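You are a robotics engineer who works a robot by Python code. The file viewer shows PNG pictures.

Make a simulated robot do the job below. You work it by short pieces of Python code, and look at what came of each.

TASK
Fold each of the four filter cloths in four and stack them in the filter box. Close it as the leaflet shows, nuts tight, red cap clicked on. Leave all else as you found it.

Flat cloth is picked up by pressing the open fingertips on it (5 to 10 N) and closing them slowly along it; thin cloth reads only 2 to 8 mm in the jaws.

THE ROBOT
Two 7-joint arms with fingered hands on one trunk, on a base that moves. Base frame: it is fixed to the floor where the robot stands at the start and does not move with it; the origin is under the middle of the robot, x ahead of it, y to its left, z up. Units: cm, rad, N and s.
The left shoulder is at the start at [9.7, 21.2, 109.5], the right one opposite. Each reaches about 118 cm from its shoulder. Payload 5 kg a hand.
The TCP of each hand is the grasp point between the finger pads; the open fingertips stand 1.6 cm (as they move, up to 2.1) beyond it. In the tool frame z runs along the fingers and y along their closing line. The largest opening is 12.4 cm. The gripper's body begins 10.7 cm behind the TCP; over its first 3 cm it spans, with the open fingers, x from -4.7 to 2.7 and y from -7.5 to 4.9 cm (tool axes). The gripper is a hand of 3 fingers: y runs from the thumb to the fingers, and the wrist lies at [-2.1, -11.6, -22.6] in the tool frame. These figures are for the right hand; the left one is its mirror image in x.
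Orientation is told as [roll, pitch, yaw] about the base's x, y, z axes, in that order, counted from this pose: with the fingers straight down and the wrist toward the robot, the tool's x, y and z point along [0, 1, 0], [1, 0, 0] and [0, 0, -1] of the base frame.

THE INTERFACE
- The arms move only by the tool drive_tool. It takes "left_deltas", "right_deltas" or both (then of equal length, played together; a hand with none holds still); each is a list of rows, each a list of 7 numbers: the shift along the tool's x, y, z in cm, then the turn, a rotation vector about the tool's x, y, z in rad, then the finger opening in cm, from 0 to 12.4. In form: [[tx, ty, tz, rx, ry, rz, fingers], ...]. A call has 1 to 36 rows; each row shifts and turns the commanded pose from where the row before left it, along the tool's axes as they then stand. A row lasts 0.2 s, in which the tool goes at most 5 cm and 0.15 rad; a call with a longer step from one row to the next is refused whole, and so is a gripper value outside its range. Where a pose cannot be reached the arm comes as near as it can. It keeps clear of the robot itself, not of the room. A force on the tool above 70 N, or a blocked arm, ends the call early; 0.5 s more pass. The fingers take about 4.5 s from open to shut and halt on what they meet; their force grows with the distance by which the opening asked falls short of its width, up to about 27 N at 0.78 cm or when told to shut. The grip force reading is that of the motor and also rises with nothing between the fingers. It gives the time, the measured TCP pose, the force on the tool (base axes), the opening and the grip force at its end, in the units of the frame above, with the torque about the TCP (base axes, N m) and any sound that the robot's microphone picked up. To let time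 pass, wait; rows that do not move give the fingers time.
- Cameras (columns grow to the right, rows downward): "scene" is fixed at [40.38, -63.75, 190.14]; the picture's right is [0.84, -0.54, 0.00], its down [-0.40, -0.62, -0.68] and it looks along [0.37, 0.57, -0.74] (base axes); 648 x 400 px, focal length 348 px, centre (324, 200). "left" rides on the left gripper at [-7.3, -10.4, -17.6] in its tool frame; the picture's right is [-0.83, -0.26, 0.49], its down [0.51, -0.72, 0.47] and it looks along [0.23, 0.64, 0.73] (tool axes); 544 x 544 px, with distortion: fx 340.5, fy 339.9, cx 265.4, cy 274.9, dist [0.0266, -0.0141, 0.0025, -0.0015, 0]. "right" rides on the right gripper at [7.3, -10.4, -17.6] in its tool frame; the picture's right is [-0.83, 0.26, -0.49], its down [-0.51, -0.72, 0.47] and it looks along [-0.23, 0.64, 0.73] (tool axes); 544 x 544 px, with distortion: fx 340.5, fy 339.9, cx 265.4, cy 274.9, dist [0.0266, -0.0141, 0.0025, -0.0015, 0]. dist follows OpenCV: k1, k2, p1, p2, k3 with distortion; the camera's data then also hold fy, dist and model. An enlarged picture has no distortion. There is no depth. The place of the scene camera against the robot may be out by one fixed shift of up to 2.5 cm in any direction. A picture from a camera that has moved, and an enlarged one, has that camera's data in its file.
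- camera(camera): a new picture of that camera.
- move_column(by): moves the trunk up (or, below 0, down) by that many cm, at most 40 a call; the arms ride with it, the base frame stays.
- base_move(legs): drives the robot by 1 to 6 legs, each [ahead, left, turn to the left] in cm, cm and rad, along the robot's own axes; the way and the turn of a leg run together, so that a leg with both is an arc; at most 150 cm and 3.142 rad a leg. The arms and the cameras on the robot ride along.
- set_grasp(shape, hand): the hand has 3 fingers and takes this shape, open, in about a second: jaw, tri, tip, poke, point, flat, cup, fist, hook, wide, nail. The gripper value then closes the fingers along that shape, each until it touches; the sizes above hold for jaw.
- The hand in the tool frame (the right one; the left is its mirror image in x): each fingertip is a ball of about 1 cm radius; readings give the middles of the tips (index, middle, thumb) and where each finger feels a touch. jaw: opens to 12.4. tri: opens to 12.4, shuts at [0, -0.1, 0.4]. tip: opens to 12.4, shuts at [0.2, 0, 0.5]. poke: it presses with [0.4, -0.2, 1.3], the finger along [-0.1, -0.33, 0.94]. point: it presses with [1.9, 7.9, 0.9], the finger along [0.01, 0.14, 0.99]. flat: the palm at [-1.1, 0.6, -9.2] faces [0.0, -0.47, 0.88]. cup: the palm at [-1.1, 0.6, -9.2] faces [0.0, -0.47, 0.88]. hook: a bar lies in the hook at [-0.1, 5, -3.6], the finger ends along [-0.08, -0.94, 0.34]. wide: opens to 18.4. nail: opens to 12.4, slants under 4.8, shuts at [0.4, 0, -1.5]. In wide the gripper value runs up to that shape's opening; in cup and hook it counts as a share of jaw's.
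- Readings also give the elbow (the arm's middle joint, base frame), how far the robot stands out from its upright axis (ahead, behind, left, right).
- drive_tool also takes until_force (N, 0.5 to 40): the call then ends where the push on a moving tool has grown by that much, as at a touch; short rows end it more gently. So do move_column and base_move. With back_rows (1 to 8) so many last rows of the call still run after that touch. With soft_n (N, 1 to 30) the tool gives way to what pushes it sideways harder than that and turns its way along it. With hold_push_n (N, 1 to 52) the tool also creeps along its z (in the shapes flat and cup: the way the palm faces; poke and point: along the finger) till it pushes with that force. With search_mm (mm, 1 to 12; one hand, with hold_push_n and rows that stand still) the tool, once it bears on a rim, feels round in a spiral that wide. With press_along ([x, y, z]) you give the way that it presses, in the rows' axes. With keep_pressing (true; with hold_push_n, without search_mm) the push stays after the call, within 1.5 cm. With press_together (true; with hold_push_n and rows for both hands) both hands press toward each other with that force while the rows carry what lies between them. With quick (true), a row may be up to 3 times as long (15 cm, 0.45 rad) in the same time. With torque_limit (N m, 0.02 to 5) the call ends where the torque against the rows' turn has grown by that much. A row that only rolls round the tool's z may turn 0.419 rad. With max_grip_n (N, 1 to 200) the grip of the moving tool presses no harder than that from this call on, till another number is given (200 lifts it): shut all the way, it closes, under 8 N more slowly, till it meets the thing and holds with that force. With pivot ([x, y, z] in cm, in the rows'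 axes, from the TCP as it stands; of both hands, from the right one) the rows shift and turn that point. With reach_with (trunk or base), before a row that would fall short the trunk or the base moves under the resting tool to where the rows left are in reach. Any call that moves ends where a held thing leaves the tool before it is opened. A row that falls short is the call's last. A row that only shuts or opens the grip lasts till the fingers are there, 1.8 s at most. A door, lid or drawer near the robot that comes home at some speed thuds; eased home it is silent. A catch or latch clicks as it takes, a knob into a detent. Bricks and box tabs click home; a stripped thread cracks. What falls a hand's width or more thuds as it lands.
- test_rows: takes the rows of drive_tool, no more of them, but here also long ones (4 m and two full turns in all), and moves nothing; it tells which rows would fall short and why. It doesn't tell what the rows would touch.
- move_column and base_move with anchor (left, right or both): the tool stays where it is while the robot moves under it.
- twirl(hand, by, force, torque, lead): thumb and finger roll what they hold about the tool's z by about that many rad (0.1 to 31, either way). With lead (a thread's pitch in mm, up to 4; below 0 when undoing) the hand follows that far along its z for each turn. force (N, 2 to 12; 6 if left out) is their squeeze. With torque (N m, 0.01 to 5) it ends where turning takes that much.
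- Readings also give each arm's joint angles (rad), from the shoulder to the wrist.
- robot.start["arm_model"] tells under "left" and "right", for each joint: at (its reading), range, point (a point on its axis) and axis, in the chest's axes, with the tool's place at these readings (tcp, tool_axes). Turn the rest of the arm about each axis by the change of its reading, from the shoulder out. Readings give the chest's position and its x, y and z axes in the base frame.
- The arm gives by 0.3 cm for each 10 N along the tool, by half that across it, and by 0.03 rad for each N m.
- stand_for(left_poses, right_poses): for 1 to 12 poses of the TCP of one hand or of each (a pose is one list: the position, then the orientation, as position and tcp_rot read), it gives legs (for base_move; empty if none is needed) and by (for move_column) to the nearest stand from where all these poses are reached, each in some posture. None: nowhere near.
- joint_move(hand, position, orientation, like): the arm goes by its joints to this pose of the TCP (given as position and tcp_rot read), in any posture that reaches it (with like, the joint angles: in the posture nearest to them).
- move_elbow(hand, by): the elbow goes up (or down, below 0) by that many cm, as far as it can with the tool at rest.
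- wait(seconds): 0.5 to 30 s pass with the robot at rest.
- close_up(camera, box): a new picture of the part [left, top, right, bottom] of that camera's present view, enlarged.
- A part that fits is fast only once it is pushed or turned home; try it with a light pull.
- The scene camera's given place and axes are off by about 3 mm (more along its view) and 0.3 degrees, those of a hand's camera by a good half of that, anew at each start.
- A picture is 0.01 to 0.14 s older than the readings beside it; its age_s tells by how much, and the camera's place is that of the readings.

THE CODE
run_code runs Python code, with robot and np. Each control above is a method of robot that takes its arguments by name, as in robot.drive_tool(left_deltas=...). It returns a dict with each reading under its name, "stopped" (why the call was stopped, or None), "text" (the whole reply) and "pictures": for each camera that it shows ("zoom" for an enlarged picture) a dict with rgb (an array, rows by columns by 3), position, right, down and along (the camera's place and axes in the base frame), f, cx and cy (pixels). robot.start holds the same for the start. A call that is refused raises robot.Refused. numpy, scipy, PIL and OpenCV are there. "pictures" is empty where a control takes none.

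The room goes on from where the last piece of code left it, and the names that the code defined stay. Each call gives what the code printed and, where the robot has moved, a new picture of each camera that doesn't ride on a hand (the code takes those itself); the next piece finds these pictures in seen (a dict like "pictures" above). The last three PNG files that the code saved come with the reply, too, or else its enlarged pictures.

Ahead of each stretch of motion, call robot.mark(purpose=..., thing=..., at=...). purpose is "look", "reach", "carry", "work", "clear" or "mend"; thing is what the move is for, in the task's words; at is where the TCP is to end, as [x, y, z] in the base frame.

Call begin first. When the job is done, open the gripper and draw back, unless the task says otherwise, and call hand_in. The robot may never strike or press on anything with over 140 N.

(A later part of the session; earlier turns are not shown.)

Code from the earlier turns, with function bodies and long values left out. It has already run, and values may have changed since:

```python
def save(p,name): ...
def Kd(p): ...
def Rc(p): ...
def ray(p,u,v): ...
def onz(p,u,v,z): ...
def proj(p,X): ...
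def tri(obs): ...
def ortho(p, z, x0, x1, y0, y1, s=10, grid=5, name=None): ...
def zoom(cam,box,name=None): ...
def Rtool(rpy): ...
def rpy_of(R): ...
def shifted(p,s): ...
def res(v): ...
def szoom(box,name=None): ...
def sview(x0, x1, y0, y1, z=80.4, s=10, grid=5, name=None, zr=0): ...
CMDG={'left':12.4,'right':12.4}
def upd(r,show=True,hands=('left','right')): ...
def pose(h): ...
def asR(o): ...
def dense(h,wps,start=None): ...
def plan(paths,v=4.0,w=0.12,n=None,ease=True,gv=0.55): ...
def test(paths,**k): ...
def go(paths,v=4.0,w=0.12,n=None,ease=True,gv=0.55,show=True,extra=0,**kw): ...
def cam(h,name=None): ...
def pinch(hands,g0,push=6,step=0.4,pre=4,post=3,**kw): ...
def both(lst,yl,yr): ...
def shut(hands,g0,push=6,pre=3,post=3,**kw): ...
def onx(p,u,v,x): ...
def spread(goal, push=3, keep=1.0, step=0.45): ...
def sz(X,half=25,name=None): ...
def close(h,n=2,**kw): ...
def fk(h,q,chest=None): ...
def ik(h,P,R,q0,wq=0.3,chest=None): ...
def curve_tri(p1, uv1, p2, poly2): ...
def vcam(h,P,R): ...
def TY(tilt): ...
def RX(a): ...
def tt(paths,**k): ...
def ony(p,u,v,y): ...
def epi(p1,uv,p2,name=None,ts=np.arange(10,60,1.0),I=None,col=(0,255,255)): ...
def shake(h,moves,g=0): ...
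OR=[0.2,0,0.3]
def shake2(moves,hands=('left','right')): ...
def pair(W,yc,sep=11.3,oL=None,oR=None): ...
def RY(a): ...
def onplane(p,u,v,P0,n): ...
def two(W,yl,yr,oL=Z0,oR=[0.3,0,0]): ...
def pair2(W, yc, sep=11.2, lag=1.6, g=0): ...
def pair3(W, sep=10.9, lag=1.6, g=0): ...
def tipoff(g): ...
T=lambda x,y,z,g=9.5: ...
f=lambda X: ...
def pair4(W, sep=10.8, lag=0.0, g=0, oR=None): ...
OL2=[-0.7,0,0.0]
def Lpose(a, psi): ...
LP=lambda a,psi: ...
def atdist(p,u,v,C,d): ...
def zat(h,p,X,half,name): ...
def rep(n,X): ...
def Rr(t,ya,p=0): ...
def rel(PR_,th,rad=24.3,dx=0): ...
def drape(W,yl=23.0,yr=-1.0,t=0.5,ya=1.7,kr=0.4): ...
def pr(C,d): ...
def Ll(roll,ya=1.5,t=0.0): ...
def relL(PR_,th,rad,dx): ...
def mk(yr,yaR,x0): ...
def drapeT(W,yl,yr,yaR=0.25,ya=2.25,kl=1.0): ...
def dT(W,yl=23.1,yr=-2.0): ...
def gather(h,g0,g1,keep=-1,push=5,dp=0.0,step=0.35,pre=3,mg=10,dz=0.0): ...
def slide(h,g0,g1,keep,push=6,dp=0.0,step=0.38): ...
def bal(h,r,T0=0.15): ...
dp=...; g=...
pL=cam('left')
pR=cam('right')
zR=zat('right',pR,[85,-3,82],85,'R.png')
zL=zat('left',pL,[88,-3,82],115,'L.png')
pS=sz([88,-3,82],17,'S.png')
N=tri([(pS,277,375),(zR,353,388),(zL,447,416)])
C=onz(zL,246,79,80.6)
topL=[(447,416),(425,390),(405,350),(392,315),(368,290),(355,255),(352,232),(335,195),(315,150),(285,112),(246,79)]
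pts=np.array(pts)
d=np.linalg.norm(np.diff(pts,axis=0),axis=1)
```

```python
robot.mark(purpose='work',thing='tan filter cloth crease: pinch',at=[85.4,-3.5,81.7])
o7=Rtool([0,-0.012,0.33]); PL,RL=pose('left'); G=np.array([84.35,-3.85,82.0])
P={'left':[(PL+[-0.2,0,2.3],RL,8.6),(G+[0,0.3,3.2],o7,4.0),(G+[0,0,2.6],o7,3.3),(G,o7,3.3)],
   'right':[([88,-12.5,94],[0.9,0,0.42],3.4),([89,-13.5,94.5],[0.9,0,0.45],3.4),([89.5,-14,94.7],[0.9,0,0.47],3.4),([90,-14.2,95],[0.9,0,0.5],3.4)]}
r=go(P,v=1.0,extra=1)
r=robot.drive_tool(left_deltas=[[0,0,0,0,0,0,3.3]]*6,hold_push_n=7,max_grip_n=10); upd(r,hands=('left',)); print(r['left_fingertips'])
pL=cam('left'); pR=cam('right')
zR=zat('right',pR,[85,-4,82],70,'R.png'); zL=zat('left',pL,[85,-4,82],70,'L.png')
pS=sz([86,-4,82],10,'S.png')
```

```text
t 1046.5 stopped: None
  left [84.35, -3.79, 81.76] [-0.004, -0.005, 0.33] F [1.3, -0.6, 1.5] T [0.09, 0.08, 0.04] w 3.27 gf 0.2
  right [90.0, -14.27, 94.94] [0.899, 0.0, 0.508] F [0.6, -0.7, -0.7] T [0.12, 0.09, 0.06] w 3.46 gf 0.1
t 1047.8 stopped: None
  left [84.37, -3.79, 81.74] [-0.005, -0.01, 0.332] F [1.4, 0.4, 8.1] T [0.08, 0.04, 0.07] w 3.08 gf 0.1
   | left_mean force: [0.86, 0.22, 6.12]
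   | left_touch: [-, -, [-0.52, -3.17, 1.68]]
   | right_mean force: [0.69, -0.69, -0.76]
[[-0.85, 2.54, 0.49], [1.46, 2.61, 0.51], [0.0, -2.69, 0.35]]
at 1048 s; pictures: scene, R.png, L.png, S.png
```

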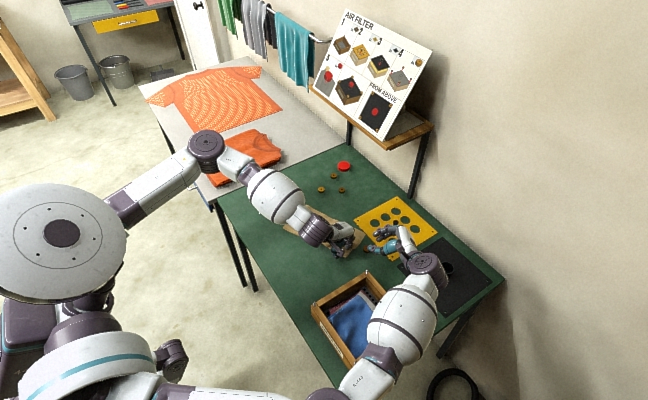

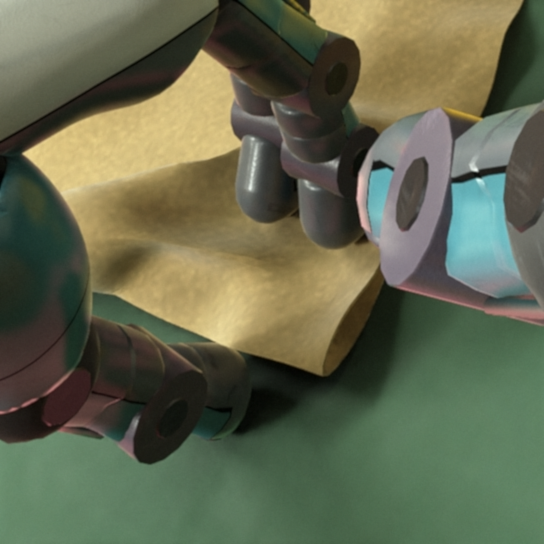

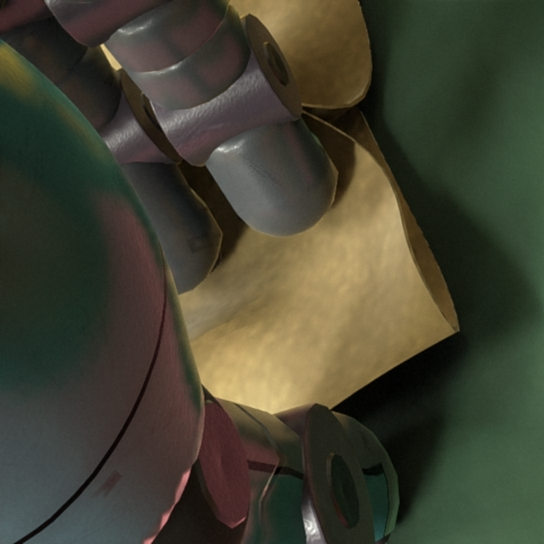

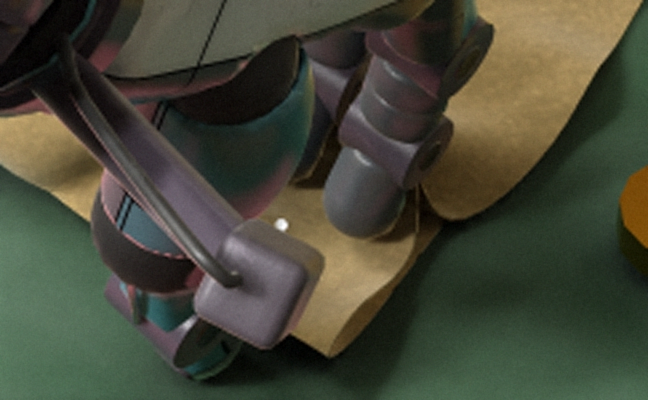

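```python
import inspect
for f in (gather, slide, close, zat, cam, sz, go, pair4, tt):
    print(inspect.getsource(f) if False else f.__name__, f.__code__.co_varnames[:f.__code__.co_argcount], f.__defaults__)
print(CMDG, pose('left'), pose('right'))
pl=cam('left','l.png')
pr=cam('right','r.png')
sz((85,2,81),22,'s.png')
```

```text
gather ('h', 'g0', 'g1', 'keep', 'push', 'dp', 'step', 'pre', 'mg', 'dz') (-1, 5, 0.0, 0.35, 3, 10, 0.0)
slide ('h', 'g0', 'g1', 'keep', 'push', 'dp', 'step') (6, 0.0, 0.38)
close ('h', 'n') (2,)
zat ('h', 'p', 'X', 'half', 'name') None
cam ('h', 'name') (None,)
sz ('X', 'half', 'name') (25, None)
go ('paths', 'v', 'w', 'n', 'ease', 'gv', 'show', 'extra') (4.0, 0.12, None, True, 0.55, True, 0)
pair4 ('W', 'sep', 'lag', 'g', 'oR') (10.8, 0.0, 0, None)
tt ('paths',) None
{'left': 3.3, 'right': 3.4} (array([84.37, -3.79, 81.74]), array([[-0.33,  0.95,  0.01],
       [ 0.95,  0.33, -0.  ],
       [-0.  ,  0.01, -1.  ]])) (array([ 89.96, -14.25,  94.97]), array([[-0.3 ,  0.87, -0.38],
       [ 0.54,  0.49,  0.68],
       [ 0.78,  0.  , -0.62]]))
at 1048 s; pictures: l.png, r.png, s.png
```

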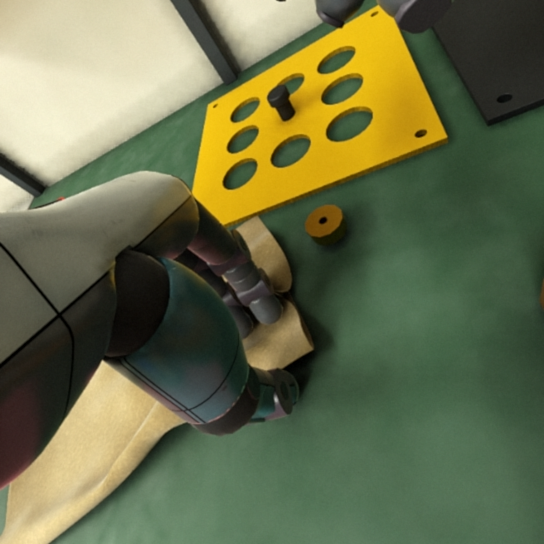

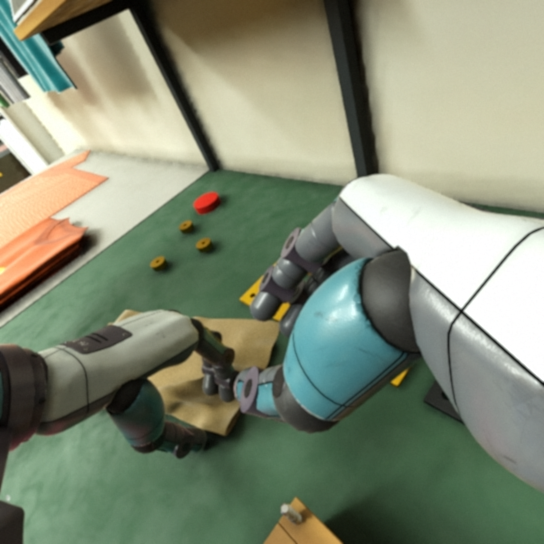

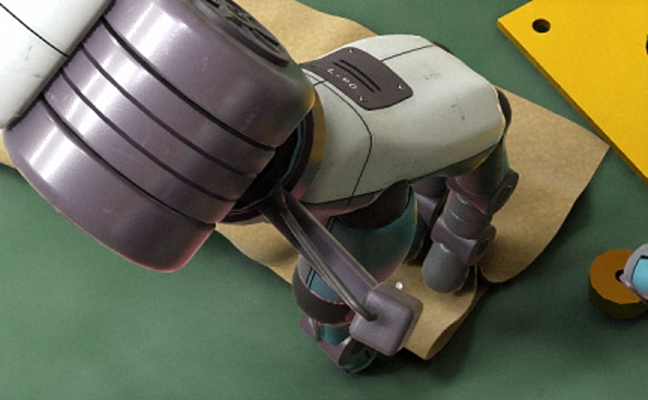

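```python
robot.mark(purpose='work', thing='tan filter cloth', at=[85.0,-3.6,81.7])
r=gather('left',3.3,1.9,keep=-1,push=7,pre=1,dp=-0.012,dz=0.1)
pl=cam('left'); pr=cam('right')
zat('left',pl,(85.5,-5,81),6,'zl.png')
zat('right',pr,(86.5,-4.5,81),8,'zr.png')
sz((86.5,-4,81),10,'s.png')
```

```text
t 1049.8 stopped: None
  left [85.16, -3.59, 81.48] [-0.005, -0.024, 0.33] F [1.0, 0.0, 6.3] T [0.05, 0.05, 0.05] w 2.05 gf 9.0
   | left_mean force: [1.47, -0.34, 5.23]
   | left_touch: [-, -, [-0.6, -1.33, 1.4]]
   | right_mean force: [0.75, -0.73, -0.76]
[[-0.85, 1.43, 0.31], [1.5, 1.81, 0.33], [-0.16, -1.13, 0.05]] [None, None, [-0.6, -1.33, 1.4]]
at 1051 s; pictures: scene, zl.png, zr.png, s.png
```

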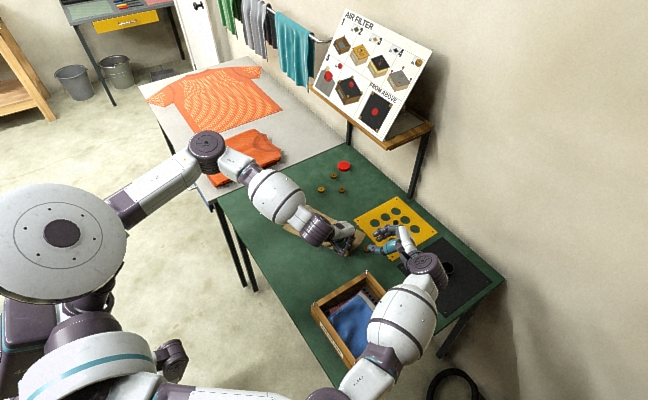

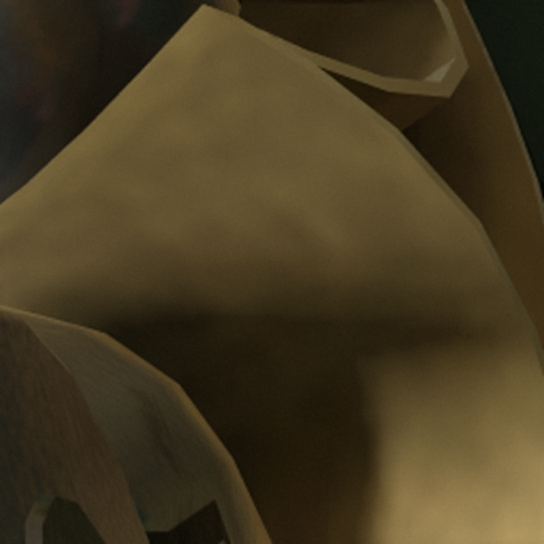

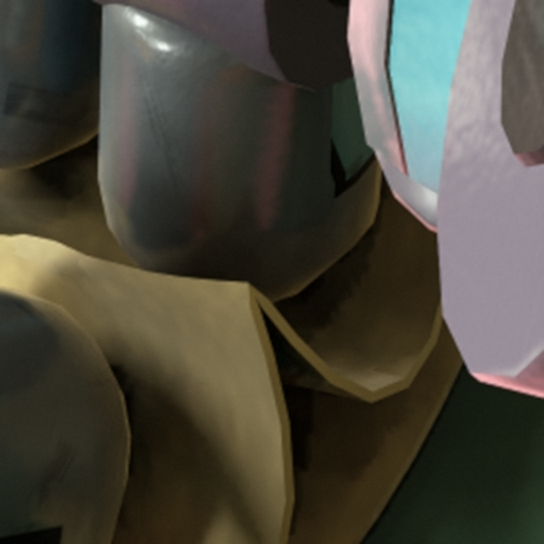

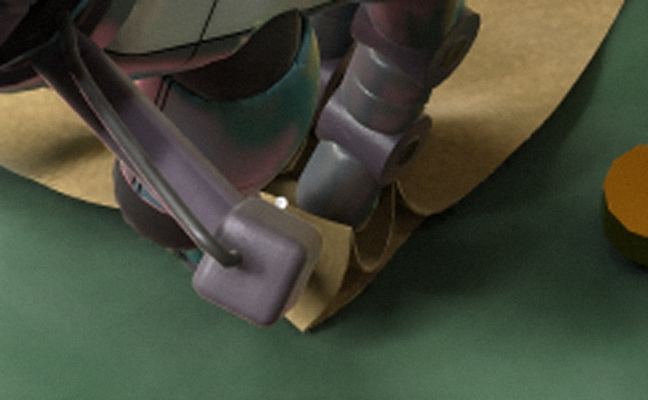

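```python
zat('left',pl,(85.5,-5,81.5),70,'zl.png')
zat('right',pr,(86.5,-4.5,81.5),50,'zr.png')
sz((86.5,-4,81),18,'s.png')
```

```text
at 1051 s; pictures: zl.png, zr.png, s.png
```

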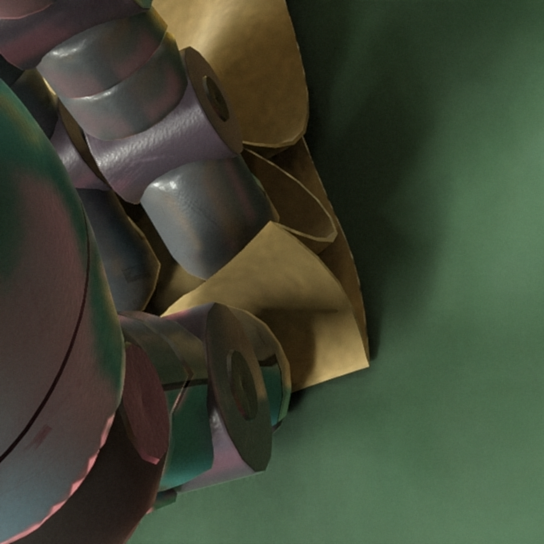

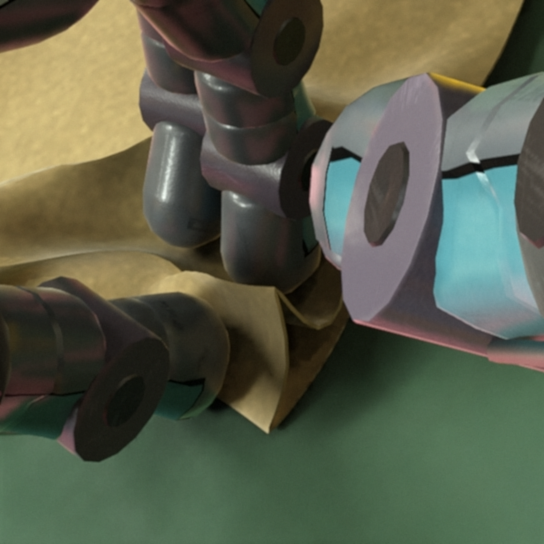

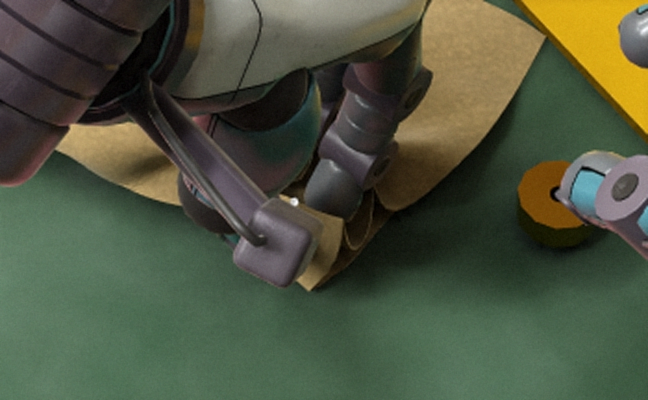

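```python
r=gather('left',1.9,0.5,keep=+1,push=4,pre=0,dp=0.0,dz=0.0,mg=9)
r=close('left',2,max_grip_n=9)
pl=cam('left'); pr=cam('right')
zat('left',pl,(85,-5,81.5),70,'zl.png')
zat('right',pr,(85.5,-4.5,81.5),50,'zr.png')
sz((85.5,-4,81),18,'s.png')
```

```text
t 1052.0 stopped: None
  left [84.43, -3.78, 81.62] [-0.003, -0.023, 0.328] F [1.3, -0.3, 3.0] T [0.09, 0.08, 0.06] w 0.91 gf 8.7
   | left_mean force: [1.53, -0.14, 2.8]
   | right_mean force: [0.79, -0.72, -0.82]
[[-0.84, 1.13, 0.41], [1.49, 1.34, 0.34], [-0.08, -0.8, 0.17]] None
t 1052.9 stopped: None
  left [84.42, -3.78, 81.65] [-0.003, -0.023, 0.328] F [1.4, 0.4, 4.1] T [0.05, 0.09, 0.04] w 0.61 gf 8.6
   | left_mean force: [1.22, -0.09, 3.26]
   | right_mean force: [0.8, -0.72, -0.82]
   tips [[-0.81, 1.19, 0.36], [1.49, 1.33, 0.43], [-0.08, -0.8, 0.17]]
at 1053 s; pictures: scene, zl.png, zr.png, s.png
```

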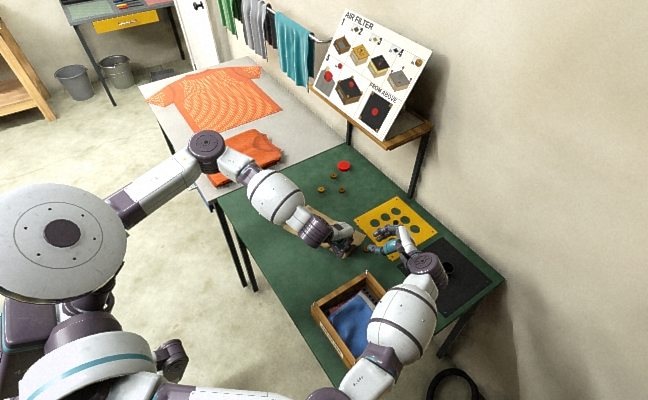

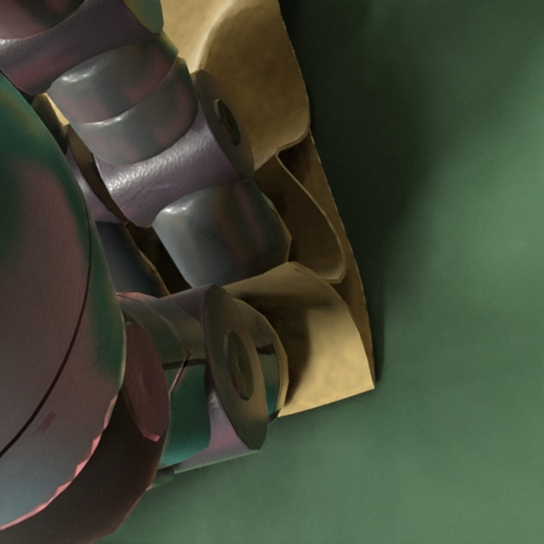

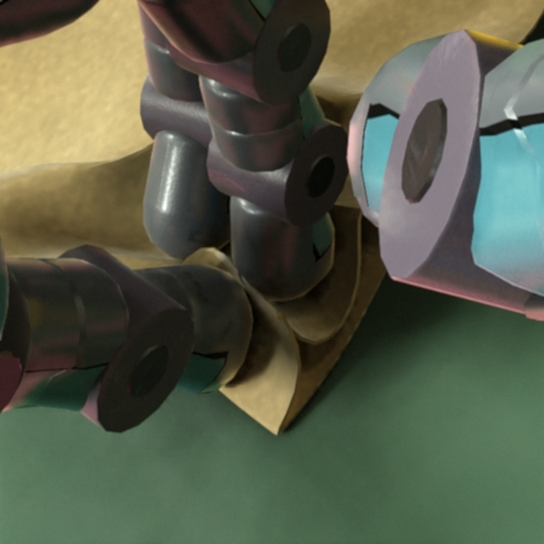

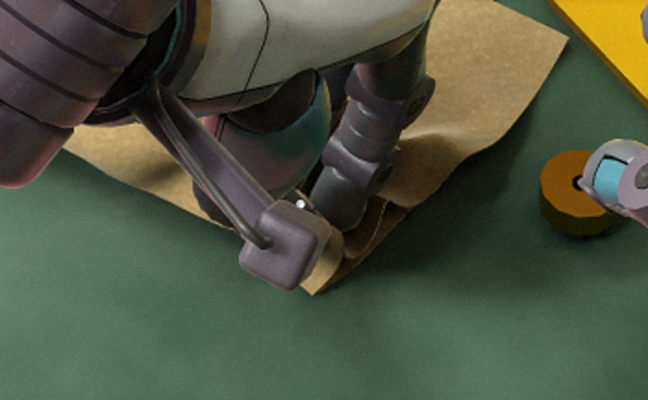

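```python
robot.mark(purpose='work', thing='tan filter cloth', at=[79.5,0,92])
CMDG['left']=0
P={'left':[((84.0,-3.9,83.2),[0,-0.02,0.33],0),((81.0,-4.6,85.3),[-0.05,0,0.28],0)]}
print(tt(P))
r=go(P,v=1.5,w=0.08)
pl=cam('left'); pr=cam('right')
zat('left',pl,(85,-5,82.5),120,'zl.png')
zat('right',pr,(85.5,-4.5,82.5),90,'zr.png')
sz((85.5,0,81),25,'s.png')
```

```text
2 every row is in reach
True
t 1054.7 stopped: None
  left [80.94, -4.66, 84.98] [-0.052, 0.007, 0.281] F [0.9, -0.5, -0.2] T [0.1, 0.13, 0.04] w 0.53 gf 8.8
at 1055 s; pictures: scene, zl.png, zr.png, s.png
```

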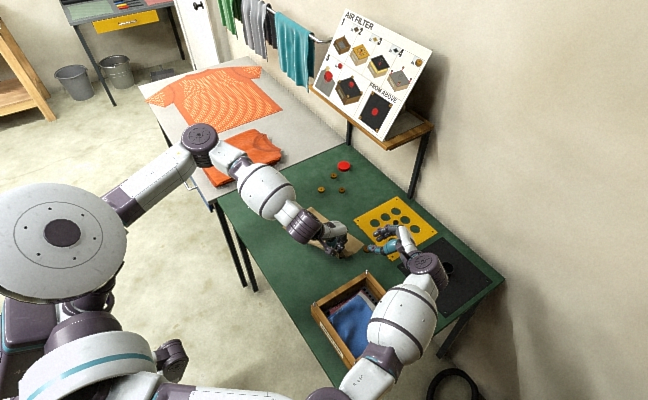

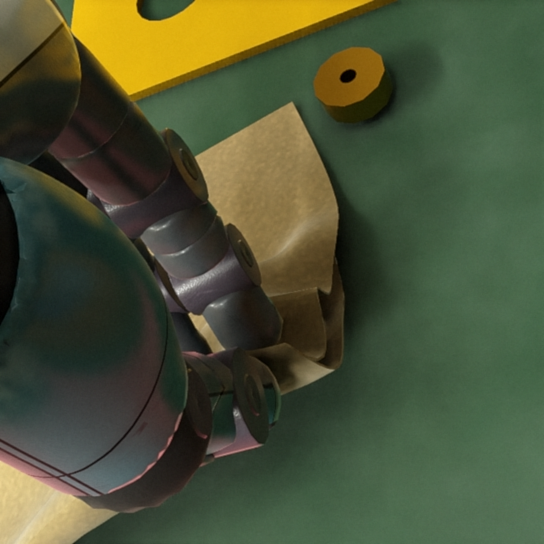

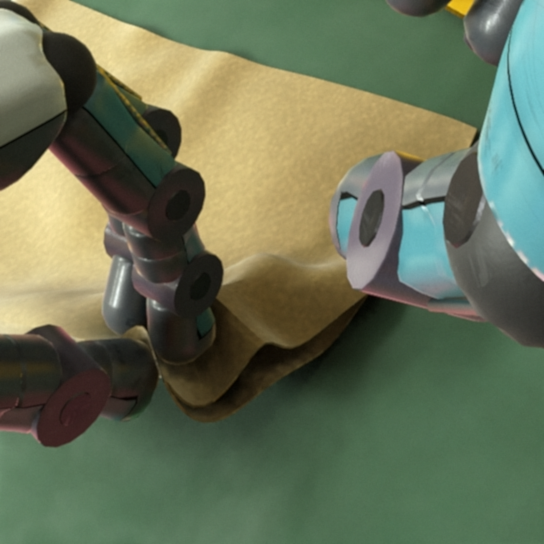

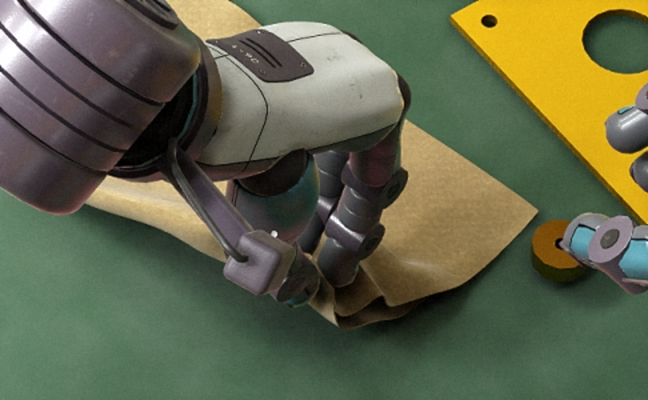

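```python
P={'left':[((79.2,-3.6,88.5),[-0.25,0,0.22],0),((78.5,-0.8,92.3),[-0.5,0,0.15],0)]}
print(tt(P))
r=go(P,v=1.6,w=0.08)
pl=cam('left'); pr=cam('right')
zat('left',pl,(83,-4,85),150,'zl.png')
zat('right',pr,(83,-4,85),130,'zr.png')
sz((82,0,83),25,'s.png')
```

```text
6 every row is in reach
True
t 1056.7 stopped: None
  left [78.5, -0.74, 92.46] [-0.499, -0.002, 0.152] F [1.0, -0.5, -0.4] T [0.06, 0.11, -0.03] w 0.53 gf 8.7
at 1057 s; pictures: scene, zl.png, zr.png, s.png
```

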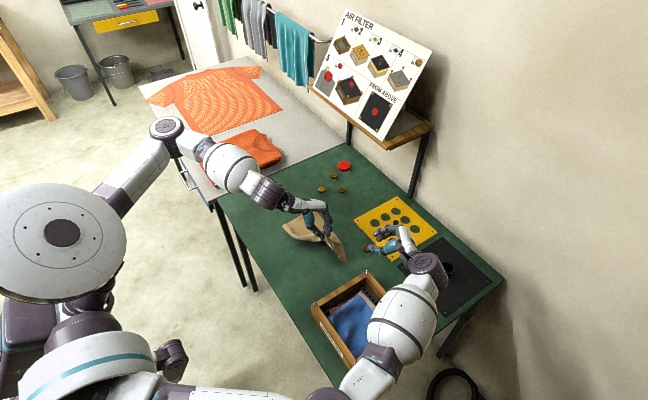

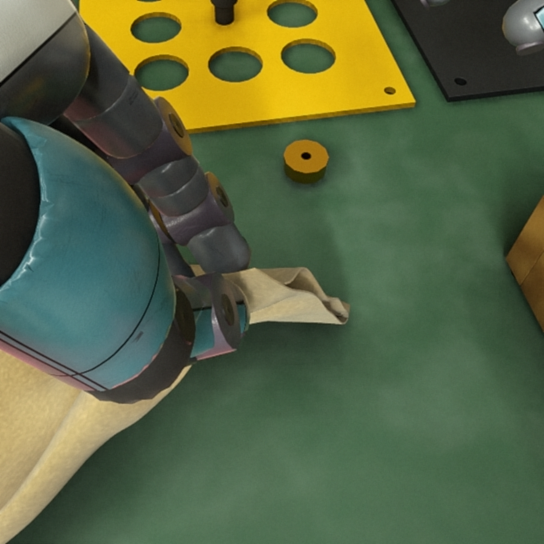

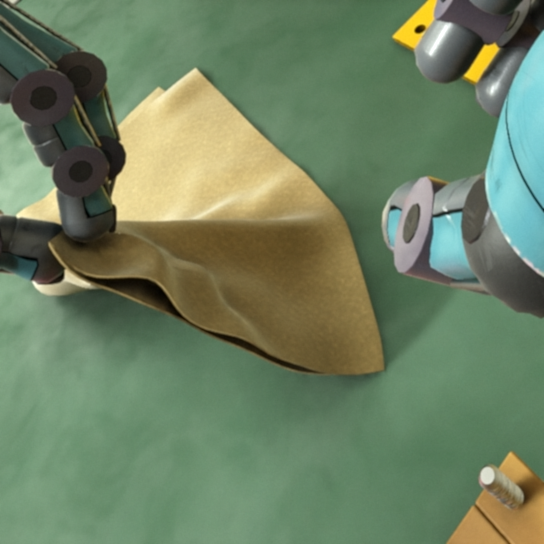

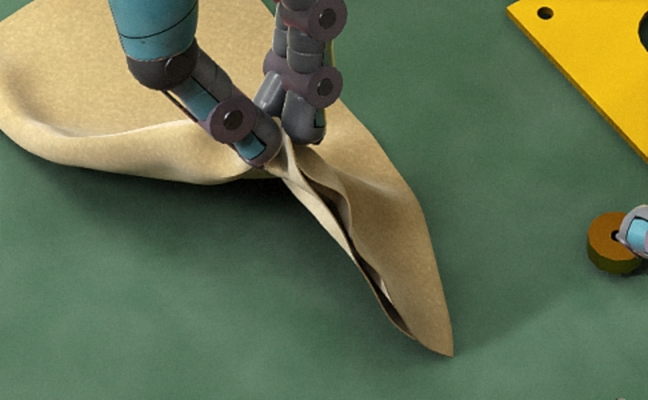

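```python
X0=onz(pr,384,371,80.5) if False else None
pl=cam('left'); pr=cam('right')
zl=zat('left',pl,(83,-7.5,83),60,'zl.png')
zr=zat('right',pr,(83,-7.5,83),65,'zr.png')
zs=sz((83,-7,83),10,'s.png')
print(type(zl),type(zs))
```

```text
<class 'dict'> <class 'dict'>
at 1057 s; pictures: zl.png, zr.png, s.png
```

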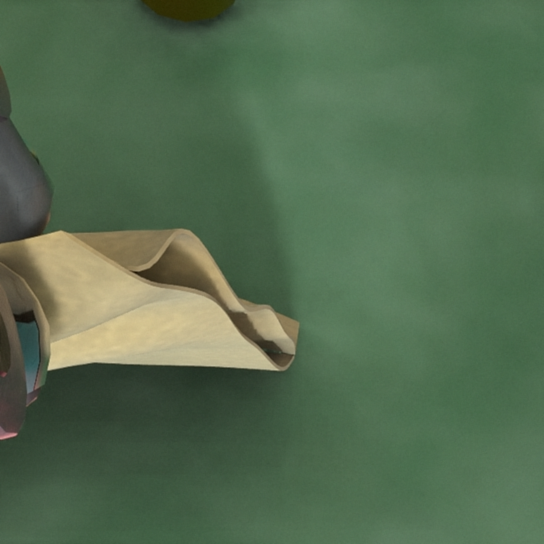

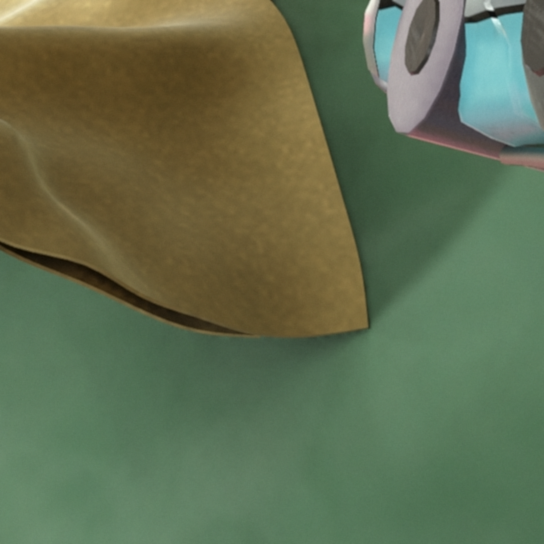

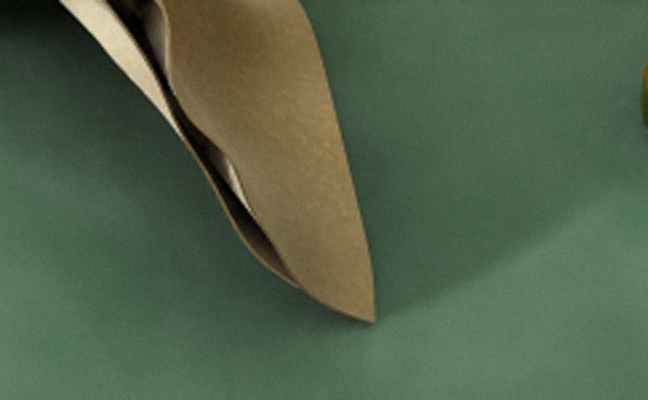

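```python
print('top corner',tri([(zr,369,327),(zs,374,322),(zl,299,323)]))
print('r+s',tri([(zr,369,327),(zs,374,322)]),'r+l',tri([(zr,369,327),(zl,299,323)]))
# edges
top_r=[(0,241),(50,253),(95,270),(130,292),(170,311),(210,323),(250,335),(300,336),(340,333),(369,327)]
bot_r=[(0,249),(40,265),(90,287),(130,306),(170,324),(210,333),(250,336)]
top_s=[(165,0),(168,50),(172,90),(195,125),(228,158),(250,205),(275,250),(298,285),(335,308),(374,322)]
bot_s=[(100,0),(135,45),(160,85),(180,130),(205,165),(225,205),(245,245),(270,270),(298,287)]
for uv in top_r[:-1]:
    print('top',uv,curve_tri(zr,uv,zs,top_s))
for uv in bot_r:
    print('bot',uv,curve_tri(zr,uv,zs,bot_s))
bot_l=[(62,232),(100,255),(135,275),(170,286),(205,294),(228,318),(250,342),(272,360),(283,371),(293,360)]
for uv in bot_r:
    print('botL',uv,curve_tri(zr,uv,zl,bot_l))
print(onz(zl,293,358,80.5))
```

```text
top corner (array([83.43, -8.49, 80.04]), [0.17, 0.11, 0.08])
r+s (array([83.52, -8.23, 79.64]), [0.09, 0.09]) r+l (array([83.47, -8.49, 80.11]), [0.12, 0.12])
top (0, 241) (array([80. , -5.1, 87.4]), 0.01, array([177.,  97.]))
top (50, 253) (array([80.4, -5.3, 86.3]), 0.01, array([195., 125.]))
top (95, 270) (array([80.7, -6. , 85.7]), 0.0, array([225., 155.]))
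top (130, 292) (array([80.9, -6.4, 84.9]), 0.01, array([241., 185.]))
top (170, 311) (array([81.1, -6.8, 83.9]), 0.01, array([257., 218.]))
top (210, 323) (array([81.4, -7. , 82.8]), 0.0, array([272., 244.]))
top (250, 335) (array([81.8, -7.3, 81.8]), 0.0, array([289., 272.]))
top (300, 336) (array([82.4, -7.4, 80.5]), 0.01, array([313., 295.]))
top (340, 333) (array([83. , -7.7, 79.7]), 0.0, array([340., 310.]))
bot (0, 249) (array([79.8, -5. , 87.2]), 0.01, array([168., 104.]))
bot (40, 265) (array([80.1, -5.3, 86.2]), 0.0, array([182., 133.]))
bot (90, 287) (array([80.4, -5.8, 85.2]), 0.01, array([207., 168.]))
bot (130, 306) (array([80.6, -6.2, 84.2]), 0.0, array([222., 200.]))
bot (170, 324) (array([80.8, -6.5, 83.2]), 0.0, array([238., 232.]))
bot (210, 333) (array([81.2, -6.7, 82.2]), 0.01, array([255., 255.]))
bot (250, 336) (array([81.7, -7. , 81.3]), 0.0, array([278., 275.]))
botL (0, 249) (array([79.9, -5.4, 87.6]), 0.0, array([227., 317.]))
botL (40, 265) (array([80.2, -5.7, 86.7]), 0.0, array([236., 327.]))
botL (90, 287) (array([80.5, -6.1, 85.5]), 0.0, array([248., 340.]))
botL (130, 306) (array([80.7, -6.5, 84.6]), 0.0, array([259., 350.]))
botL (170, 324) (array([80.9, -6.9, 83.7]), 0.0, array([270., 358.]))
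botL (210, 333) (array([81.3, -7.1, 82.8]), 0.0, array([273., 361.]))
botL (250, 336) (array([81.8, -7.3, 81.8]), 0.0, array([272., 360.]))
[82.38 -8.1  80.5 ]
at 1057 s; pictures: none, as the robot has not moved
```

```python
for uv in [(369,327),(350,225),(325,140),(295,40)]:
    print(onz(zr,*uv,80.5))
for o in ([0.72,0,0.0],[0.72,0,0.1],[0.72,0,0.2]):
    R=Rtool(o); T=np.array([81.2,-5.3,83.6])
    print(o,'stud',(np.array([83.8,-19,89.9])-T)@R,'rim',(np.array([79,-18.3,87.3])-T)@R,'wrist',T+R@np.array([-2.1,-11.6,-22.6]))
    P={'right':[(T-8*R[:,2]+np.array([2.5,0,1.5]),o,4.0),(T-4*R[:,2],o,4.0),(T,o,4.0)]}
    print(tt(P))
```

```text
[83.58 -8.64 80.5 ]
[84.76 -6.53 80.5 ]
[85.7  -4.37 80.5 ]
[86.93 -1.5  80.5 ]
[0.72, 0, 0.0] stud [ -6.15   2.6  -13.77] rim [ -7.33  -2.2  -11.35] wrist [ 69.6  -21.78  99.21]
9 every row is in reach
True
[0.72, 0, 0.1] stud [ -6.29   1.22 -13.9 ] rim [ -7.12  -3.49 -11.17] wrist [ 71.3  -22.86  99.21]
8 every row is in reach
True
[0.72, 0, 0.2] stud [ -6.33  -0.17 -13.93] rim [ -6.81  -4.74 -10.89] wrist [ 73.11 -23.76  99.21]
7 every row is in reach
True
at 1057 s; pictures: scene
```

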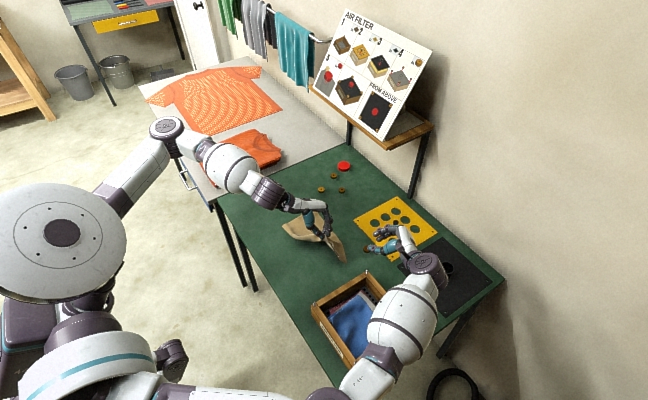

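```python
oR=[0.72,0,0.0]; R=Rtool(oR); TR=np.array([81.5,-5.3,83.7])
robot.mark(purpose='reach', thing='tan filter cloth', at=list(TR))
P={'right':[(TR-9*R[:,2]+np.array([2.5,0,1.5]),[0.76,0,0.15],4.4),(TR-4*R[:,2],oR,4.6)]}
print(tt(P))
r=go(P,v=2.5,w=0.1)
pl=cam('left'); pr=cam('right')
zl=zat('left',pl,(82,-7.5,84),90,'zl.png')
zr=zat('right',pr,(82,-7,84),90,'zr.png')
zs=sz((82,-7,84),14,'s.png')
```

```text
7 every row is in reach
True
t 1059.0 stopped: None
  right [81.51, -7.9, 86.74] [0.726, 0.002, -0.002] F [0.4, -0.2, 0.1] T [0.01, 0.07, 0.03] w 4.67 gf 0.1
at 1059 s; pictures: scene, zl.png, zr.png, s.png
```

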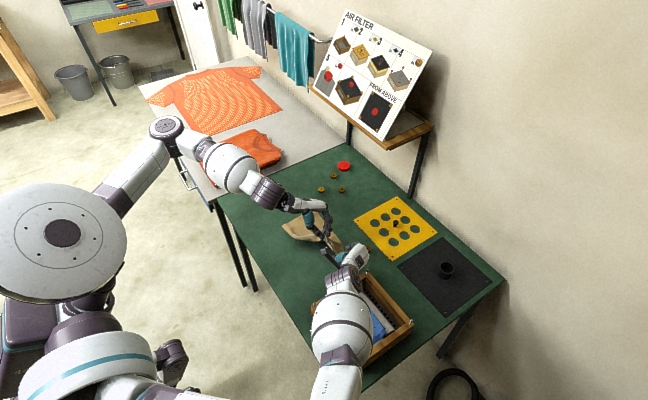

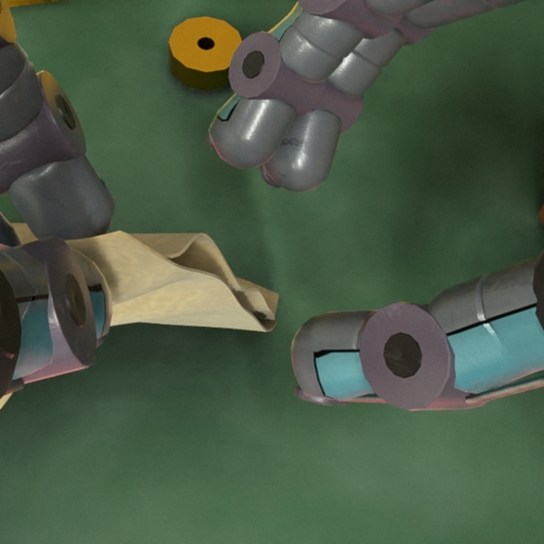

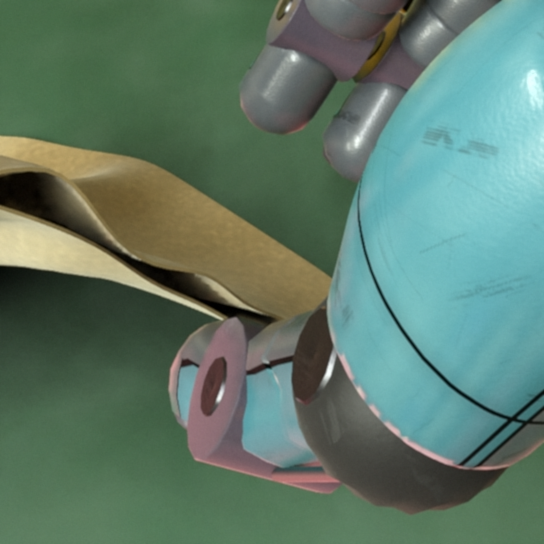

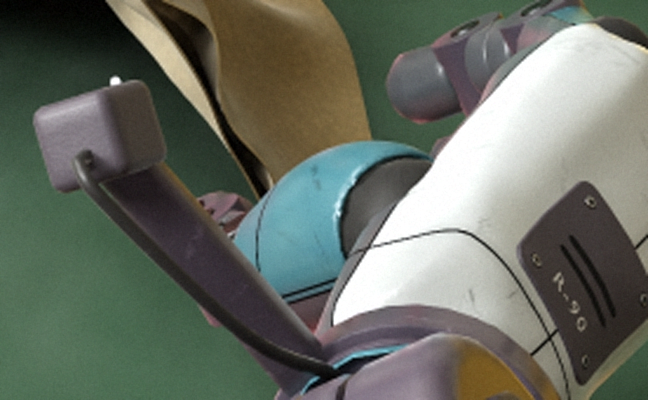

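```python
TR=np.array([81.35,-5.3,83.7])
P={'right':[(TR,oR,4.2)]}
r=go(P,v=1.2,w=0.1)
pl=cam('left'); pr=cam('right')
zl=zat('left',pl,(82,-6,84),80,'zl.png')
zr=zat('right',pr,(82,-6,84),90,'zr.png')
zs=sz((82,-6,84),14,'s.png')
```

```text
t 1060.7 stopped: None
  right [81.36, -5.3, 83.66] [0.717, -0.004, 0.0] F [0.2, -0.4, -0.4] T [0.06, 0.04, 0.04] w 4.29 gf 0.0
at 1061 s; pictures: scene, zl.png, zr.png, s.png
```

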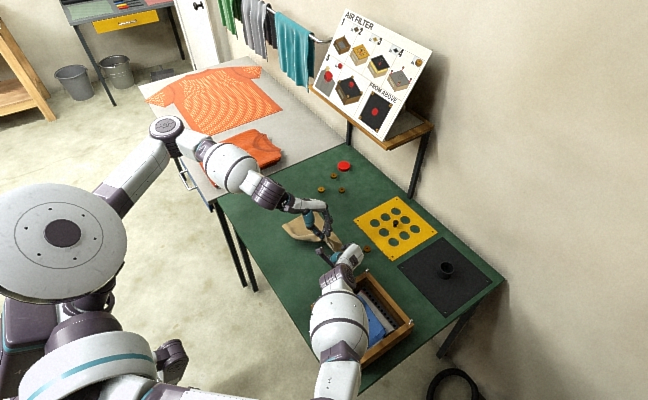

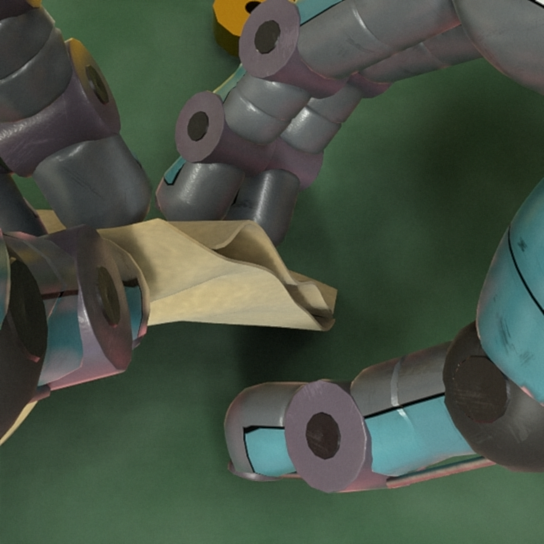

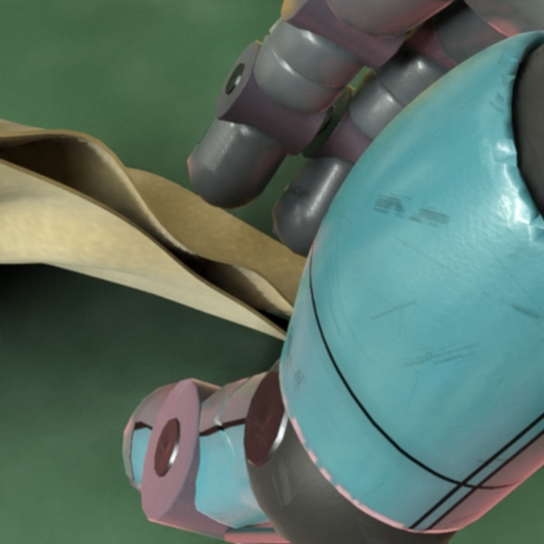

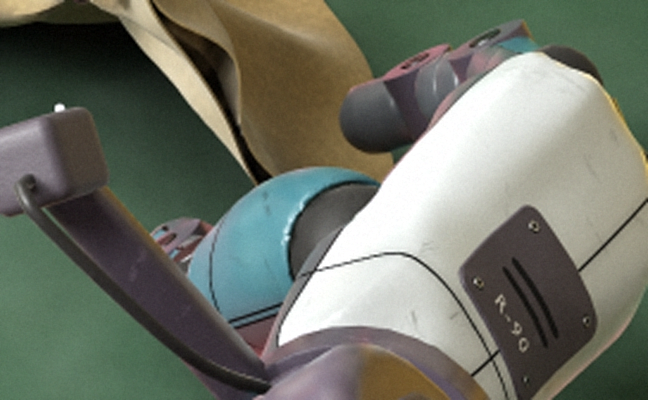

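```python
r=close('right',3,max_grip_n=7)
pl=cam('left'); pr=cam('right')
zl=zat('left',pl,(82,-6,84),80,'zl.png')
zr=zat('right',pr,(82,-6,84),90,'zr.png')
zs=sz((81,-3,85),16,'s.png')
print(np.linalg.norm(pose('left')[0]-pose('right')[0]))
```

```text
t 1063.6 stopped: None
  right [81.35, -5.32, 83.66] [0.717, -0.004, 0.0] F [0.6, -0.6, -0.5] T [0.11, 0.06, 0.08] w 0.0 gf 7.3
   | left_mean force: [0.96, -0.51, -0.22]
   | right_mean force: [0.65, -0.55, -0.48]
   tips [[0.75, 0.3, 0.52], [-1.48, 0.34, 0.55], [-0.01, -1.39, 0.53]]
10.264745491243316
at 1064 s; pictures: scene, zl.png, zr.png, s.png
```

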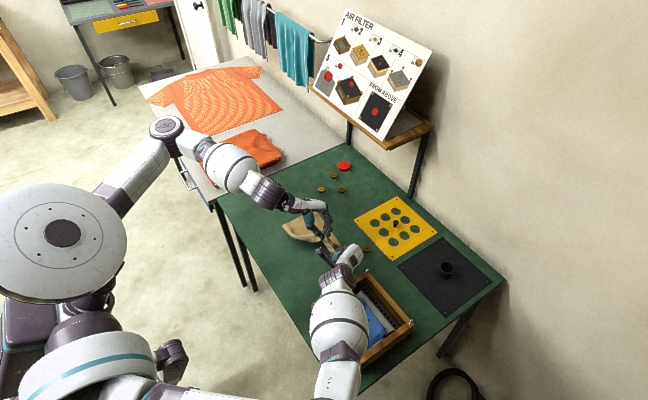

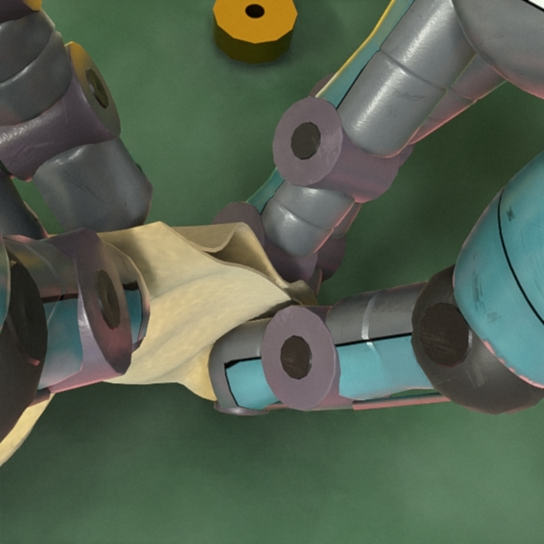

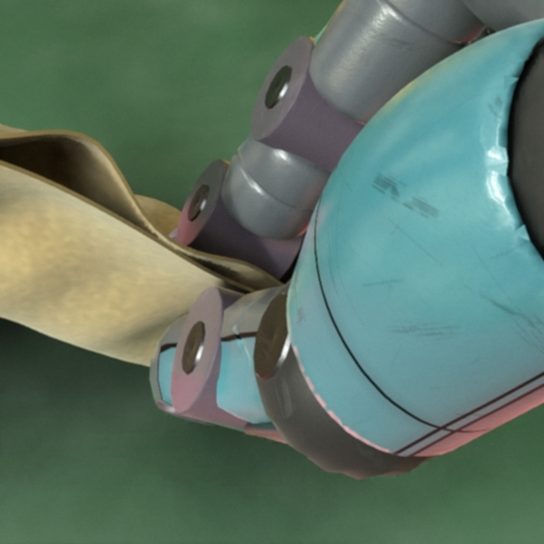

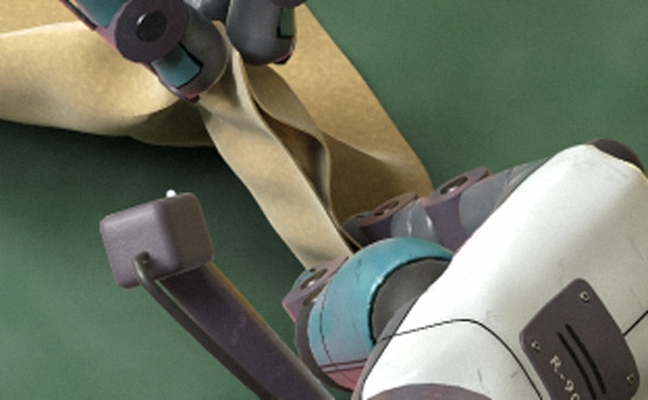

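```python
CMDG['right']=0
W=[(62,-16,119,0,0),(70,-27.3,107.6,.2,.35),(90.6,-26.6,92.2,.45,1.1)]
Pp=pair4(W,10.1,0)
for h in Pp:
    for p in Pp[h]:
        o=p[1]
        print(h,np.round(p[0],2),np.round(rpy_of(o) if np.ndim(o)==2 else o,2),p[2])
print(OL2,OR)
for a,ps in [(-.5,.95),(-.85,1),(-1.15,1.05)]:
    R=LP(a,ps); print(a,ps,np.round(rpy_of(R),2),np.round(R[:,2],2),np.round(R[:,1],2))
import dis
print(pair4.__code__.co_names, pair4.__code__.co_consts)
```

```text
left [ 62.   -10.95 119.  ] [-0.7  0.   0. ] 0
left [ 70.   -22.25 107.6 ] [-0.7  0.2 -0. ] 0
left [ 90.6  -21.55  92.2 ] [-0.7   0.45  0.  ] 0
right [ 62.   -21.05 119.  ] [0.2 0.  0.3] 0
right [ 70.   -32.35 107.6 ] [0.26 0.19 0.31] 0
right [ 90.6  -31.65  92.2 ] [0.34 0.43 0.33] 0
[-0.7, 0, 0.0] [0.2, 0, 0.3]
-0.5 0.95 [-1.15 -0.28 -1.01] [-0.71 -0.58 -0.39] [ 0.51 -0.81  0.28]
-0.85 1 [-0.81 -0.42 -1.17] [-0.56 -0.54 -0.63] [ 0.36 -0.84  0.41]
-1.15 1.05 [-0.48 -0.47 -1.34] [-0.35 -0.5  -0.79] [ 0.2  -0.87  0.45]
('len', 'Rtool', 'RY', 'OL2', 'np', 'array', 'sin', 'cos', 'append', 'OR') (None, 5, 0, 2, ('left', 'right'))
at 1064 s; pictures: none, as the robot has not moved
```

```python
from scipy.spatial.transform import Rotation as Rot, Slerp
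pL,RL=pose('left'); pR,RR=pose('right')
sep=10.1
OR=[0.12,0,0.3]
d0=(pL-pR)/np.linalg.norm(pL-pR); d1=np.array([0,1.,0])
def sl(Ra,Rb,s): return Slerp([0,1],Rot.from_matrix([Ra,Rb]))(s).as_matrix()
def dsl(s):
    om=np.arccos(d0@d1); return (np.sin((1-s)*om)*d0+np.sin(s*om)*d1)/np.sin(om)
C=[((78.8,-0.5,94),0.25),((76,1,102),0.6),((72,-1,111),0.9),((67,-7,117),1.0)]
PL=[];PR=[]
for c,s in C:
    d=dsl(s); c=np.array(c,float); sp=10.2-0.1*s
    PL.append((c+d*sp/2,sl(RL,Rtool(OL2),s),0)); PR.append((c-d*sp/2,sl(RR,Rtool(OR),s),0))
print(tt({'left':PL,'right':PR}))
robot.mark(purpose='carry', thing='tan filter cloth', at=[67,-7,117])
r=go({'left':PL[:2],'right':PR[:2]},v=2.0,w=0.08)
pl=cam('left','l.png'); pr=cam('right','r.png')
zs=sz((76,4,93),28,'s.png')
```

```text
12 every row is in reach
True
t 1066.3 stopped: None
  left [75.36, 5.52, 104.05] [-0.618, 0.005, 0.056] F [1.0, -0.9, -0.6] T [0.05, 0.09, -0.04] w 0.53 gf 8.7
  right [76.73, -3.61, 99.9] [0.361, -0.017, 0.176] F [0.4, -0.1, -0.8] T [0.07, 0.03, 0.02] w 0.0 gf 6.8
at 1067 s; pictures: scene, l.png, r.png, s.png
```

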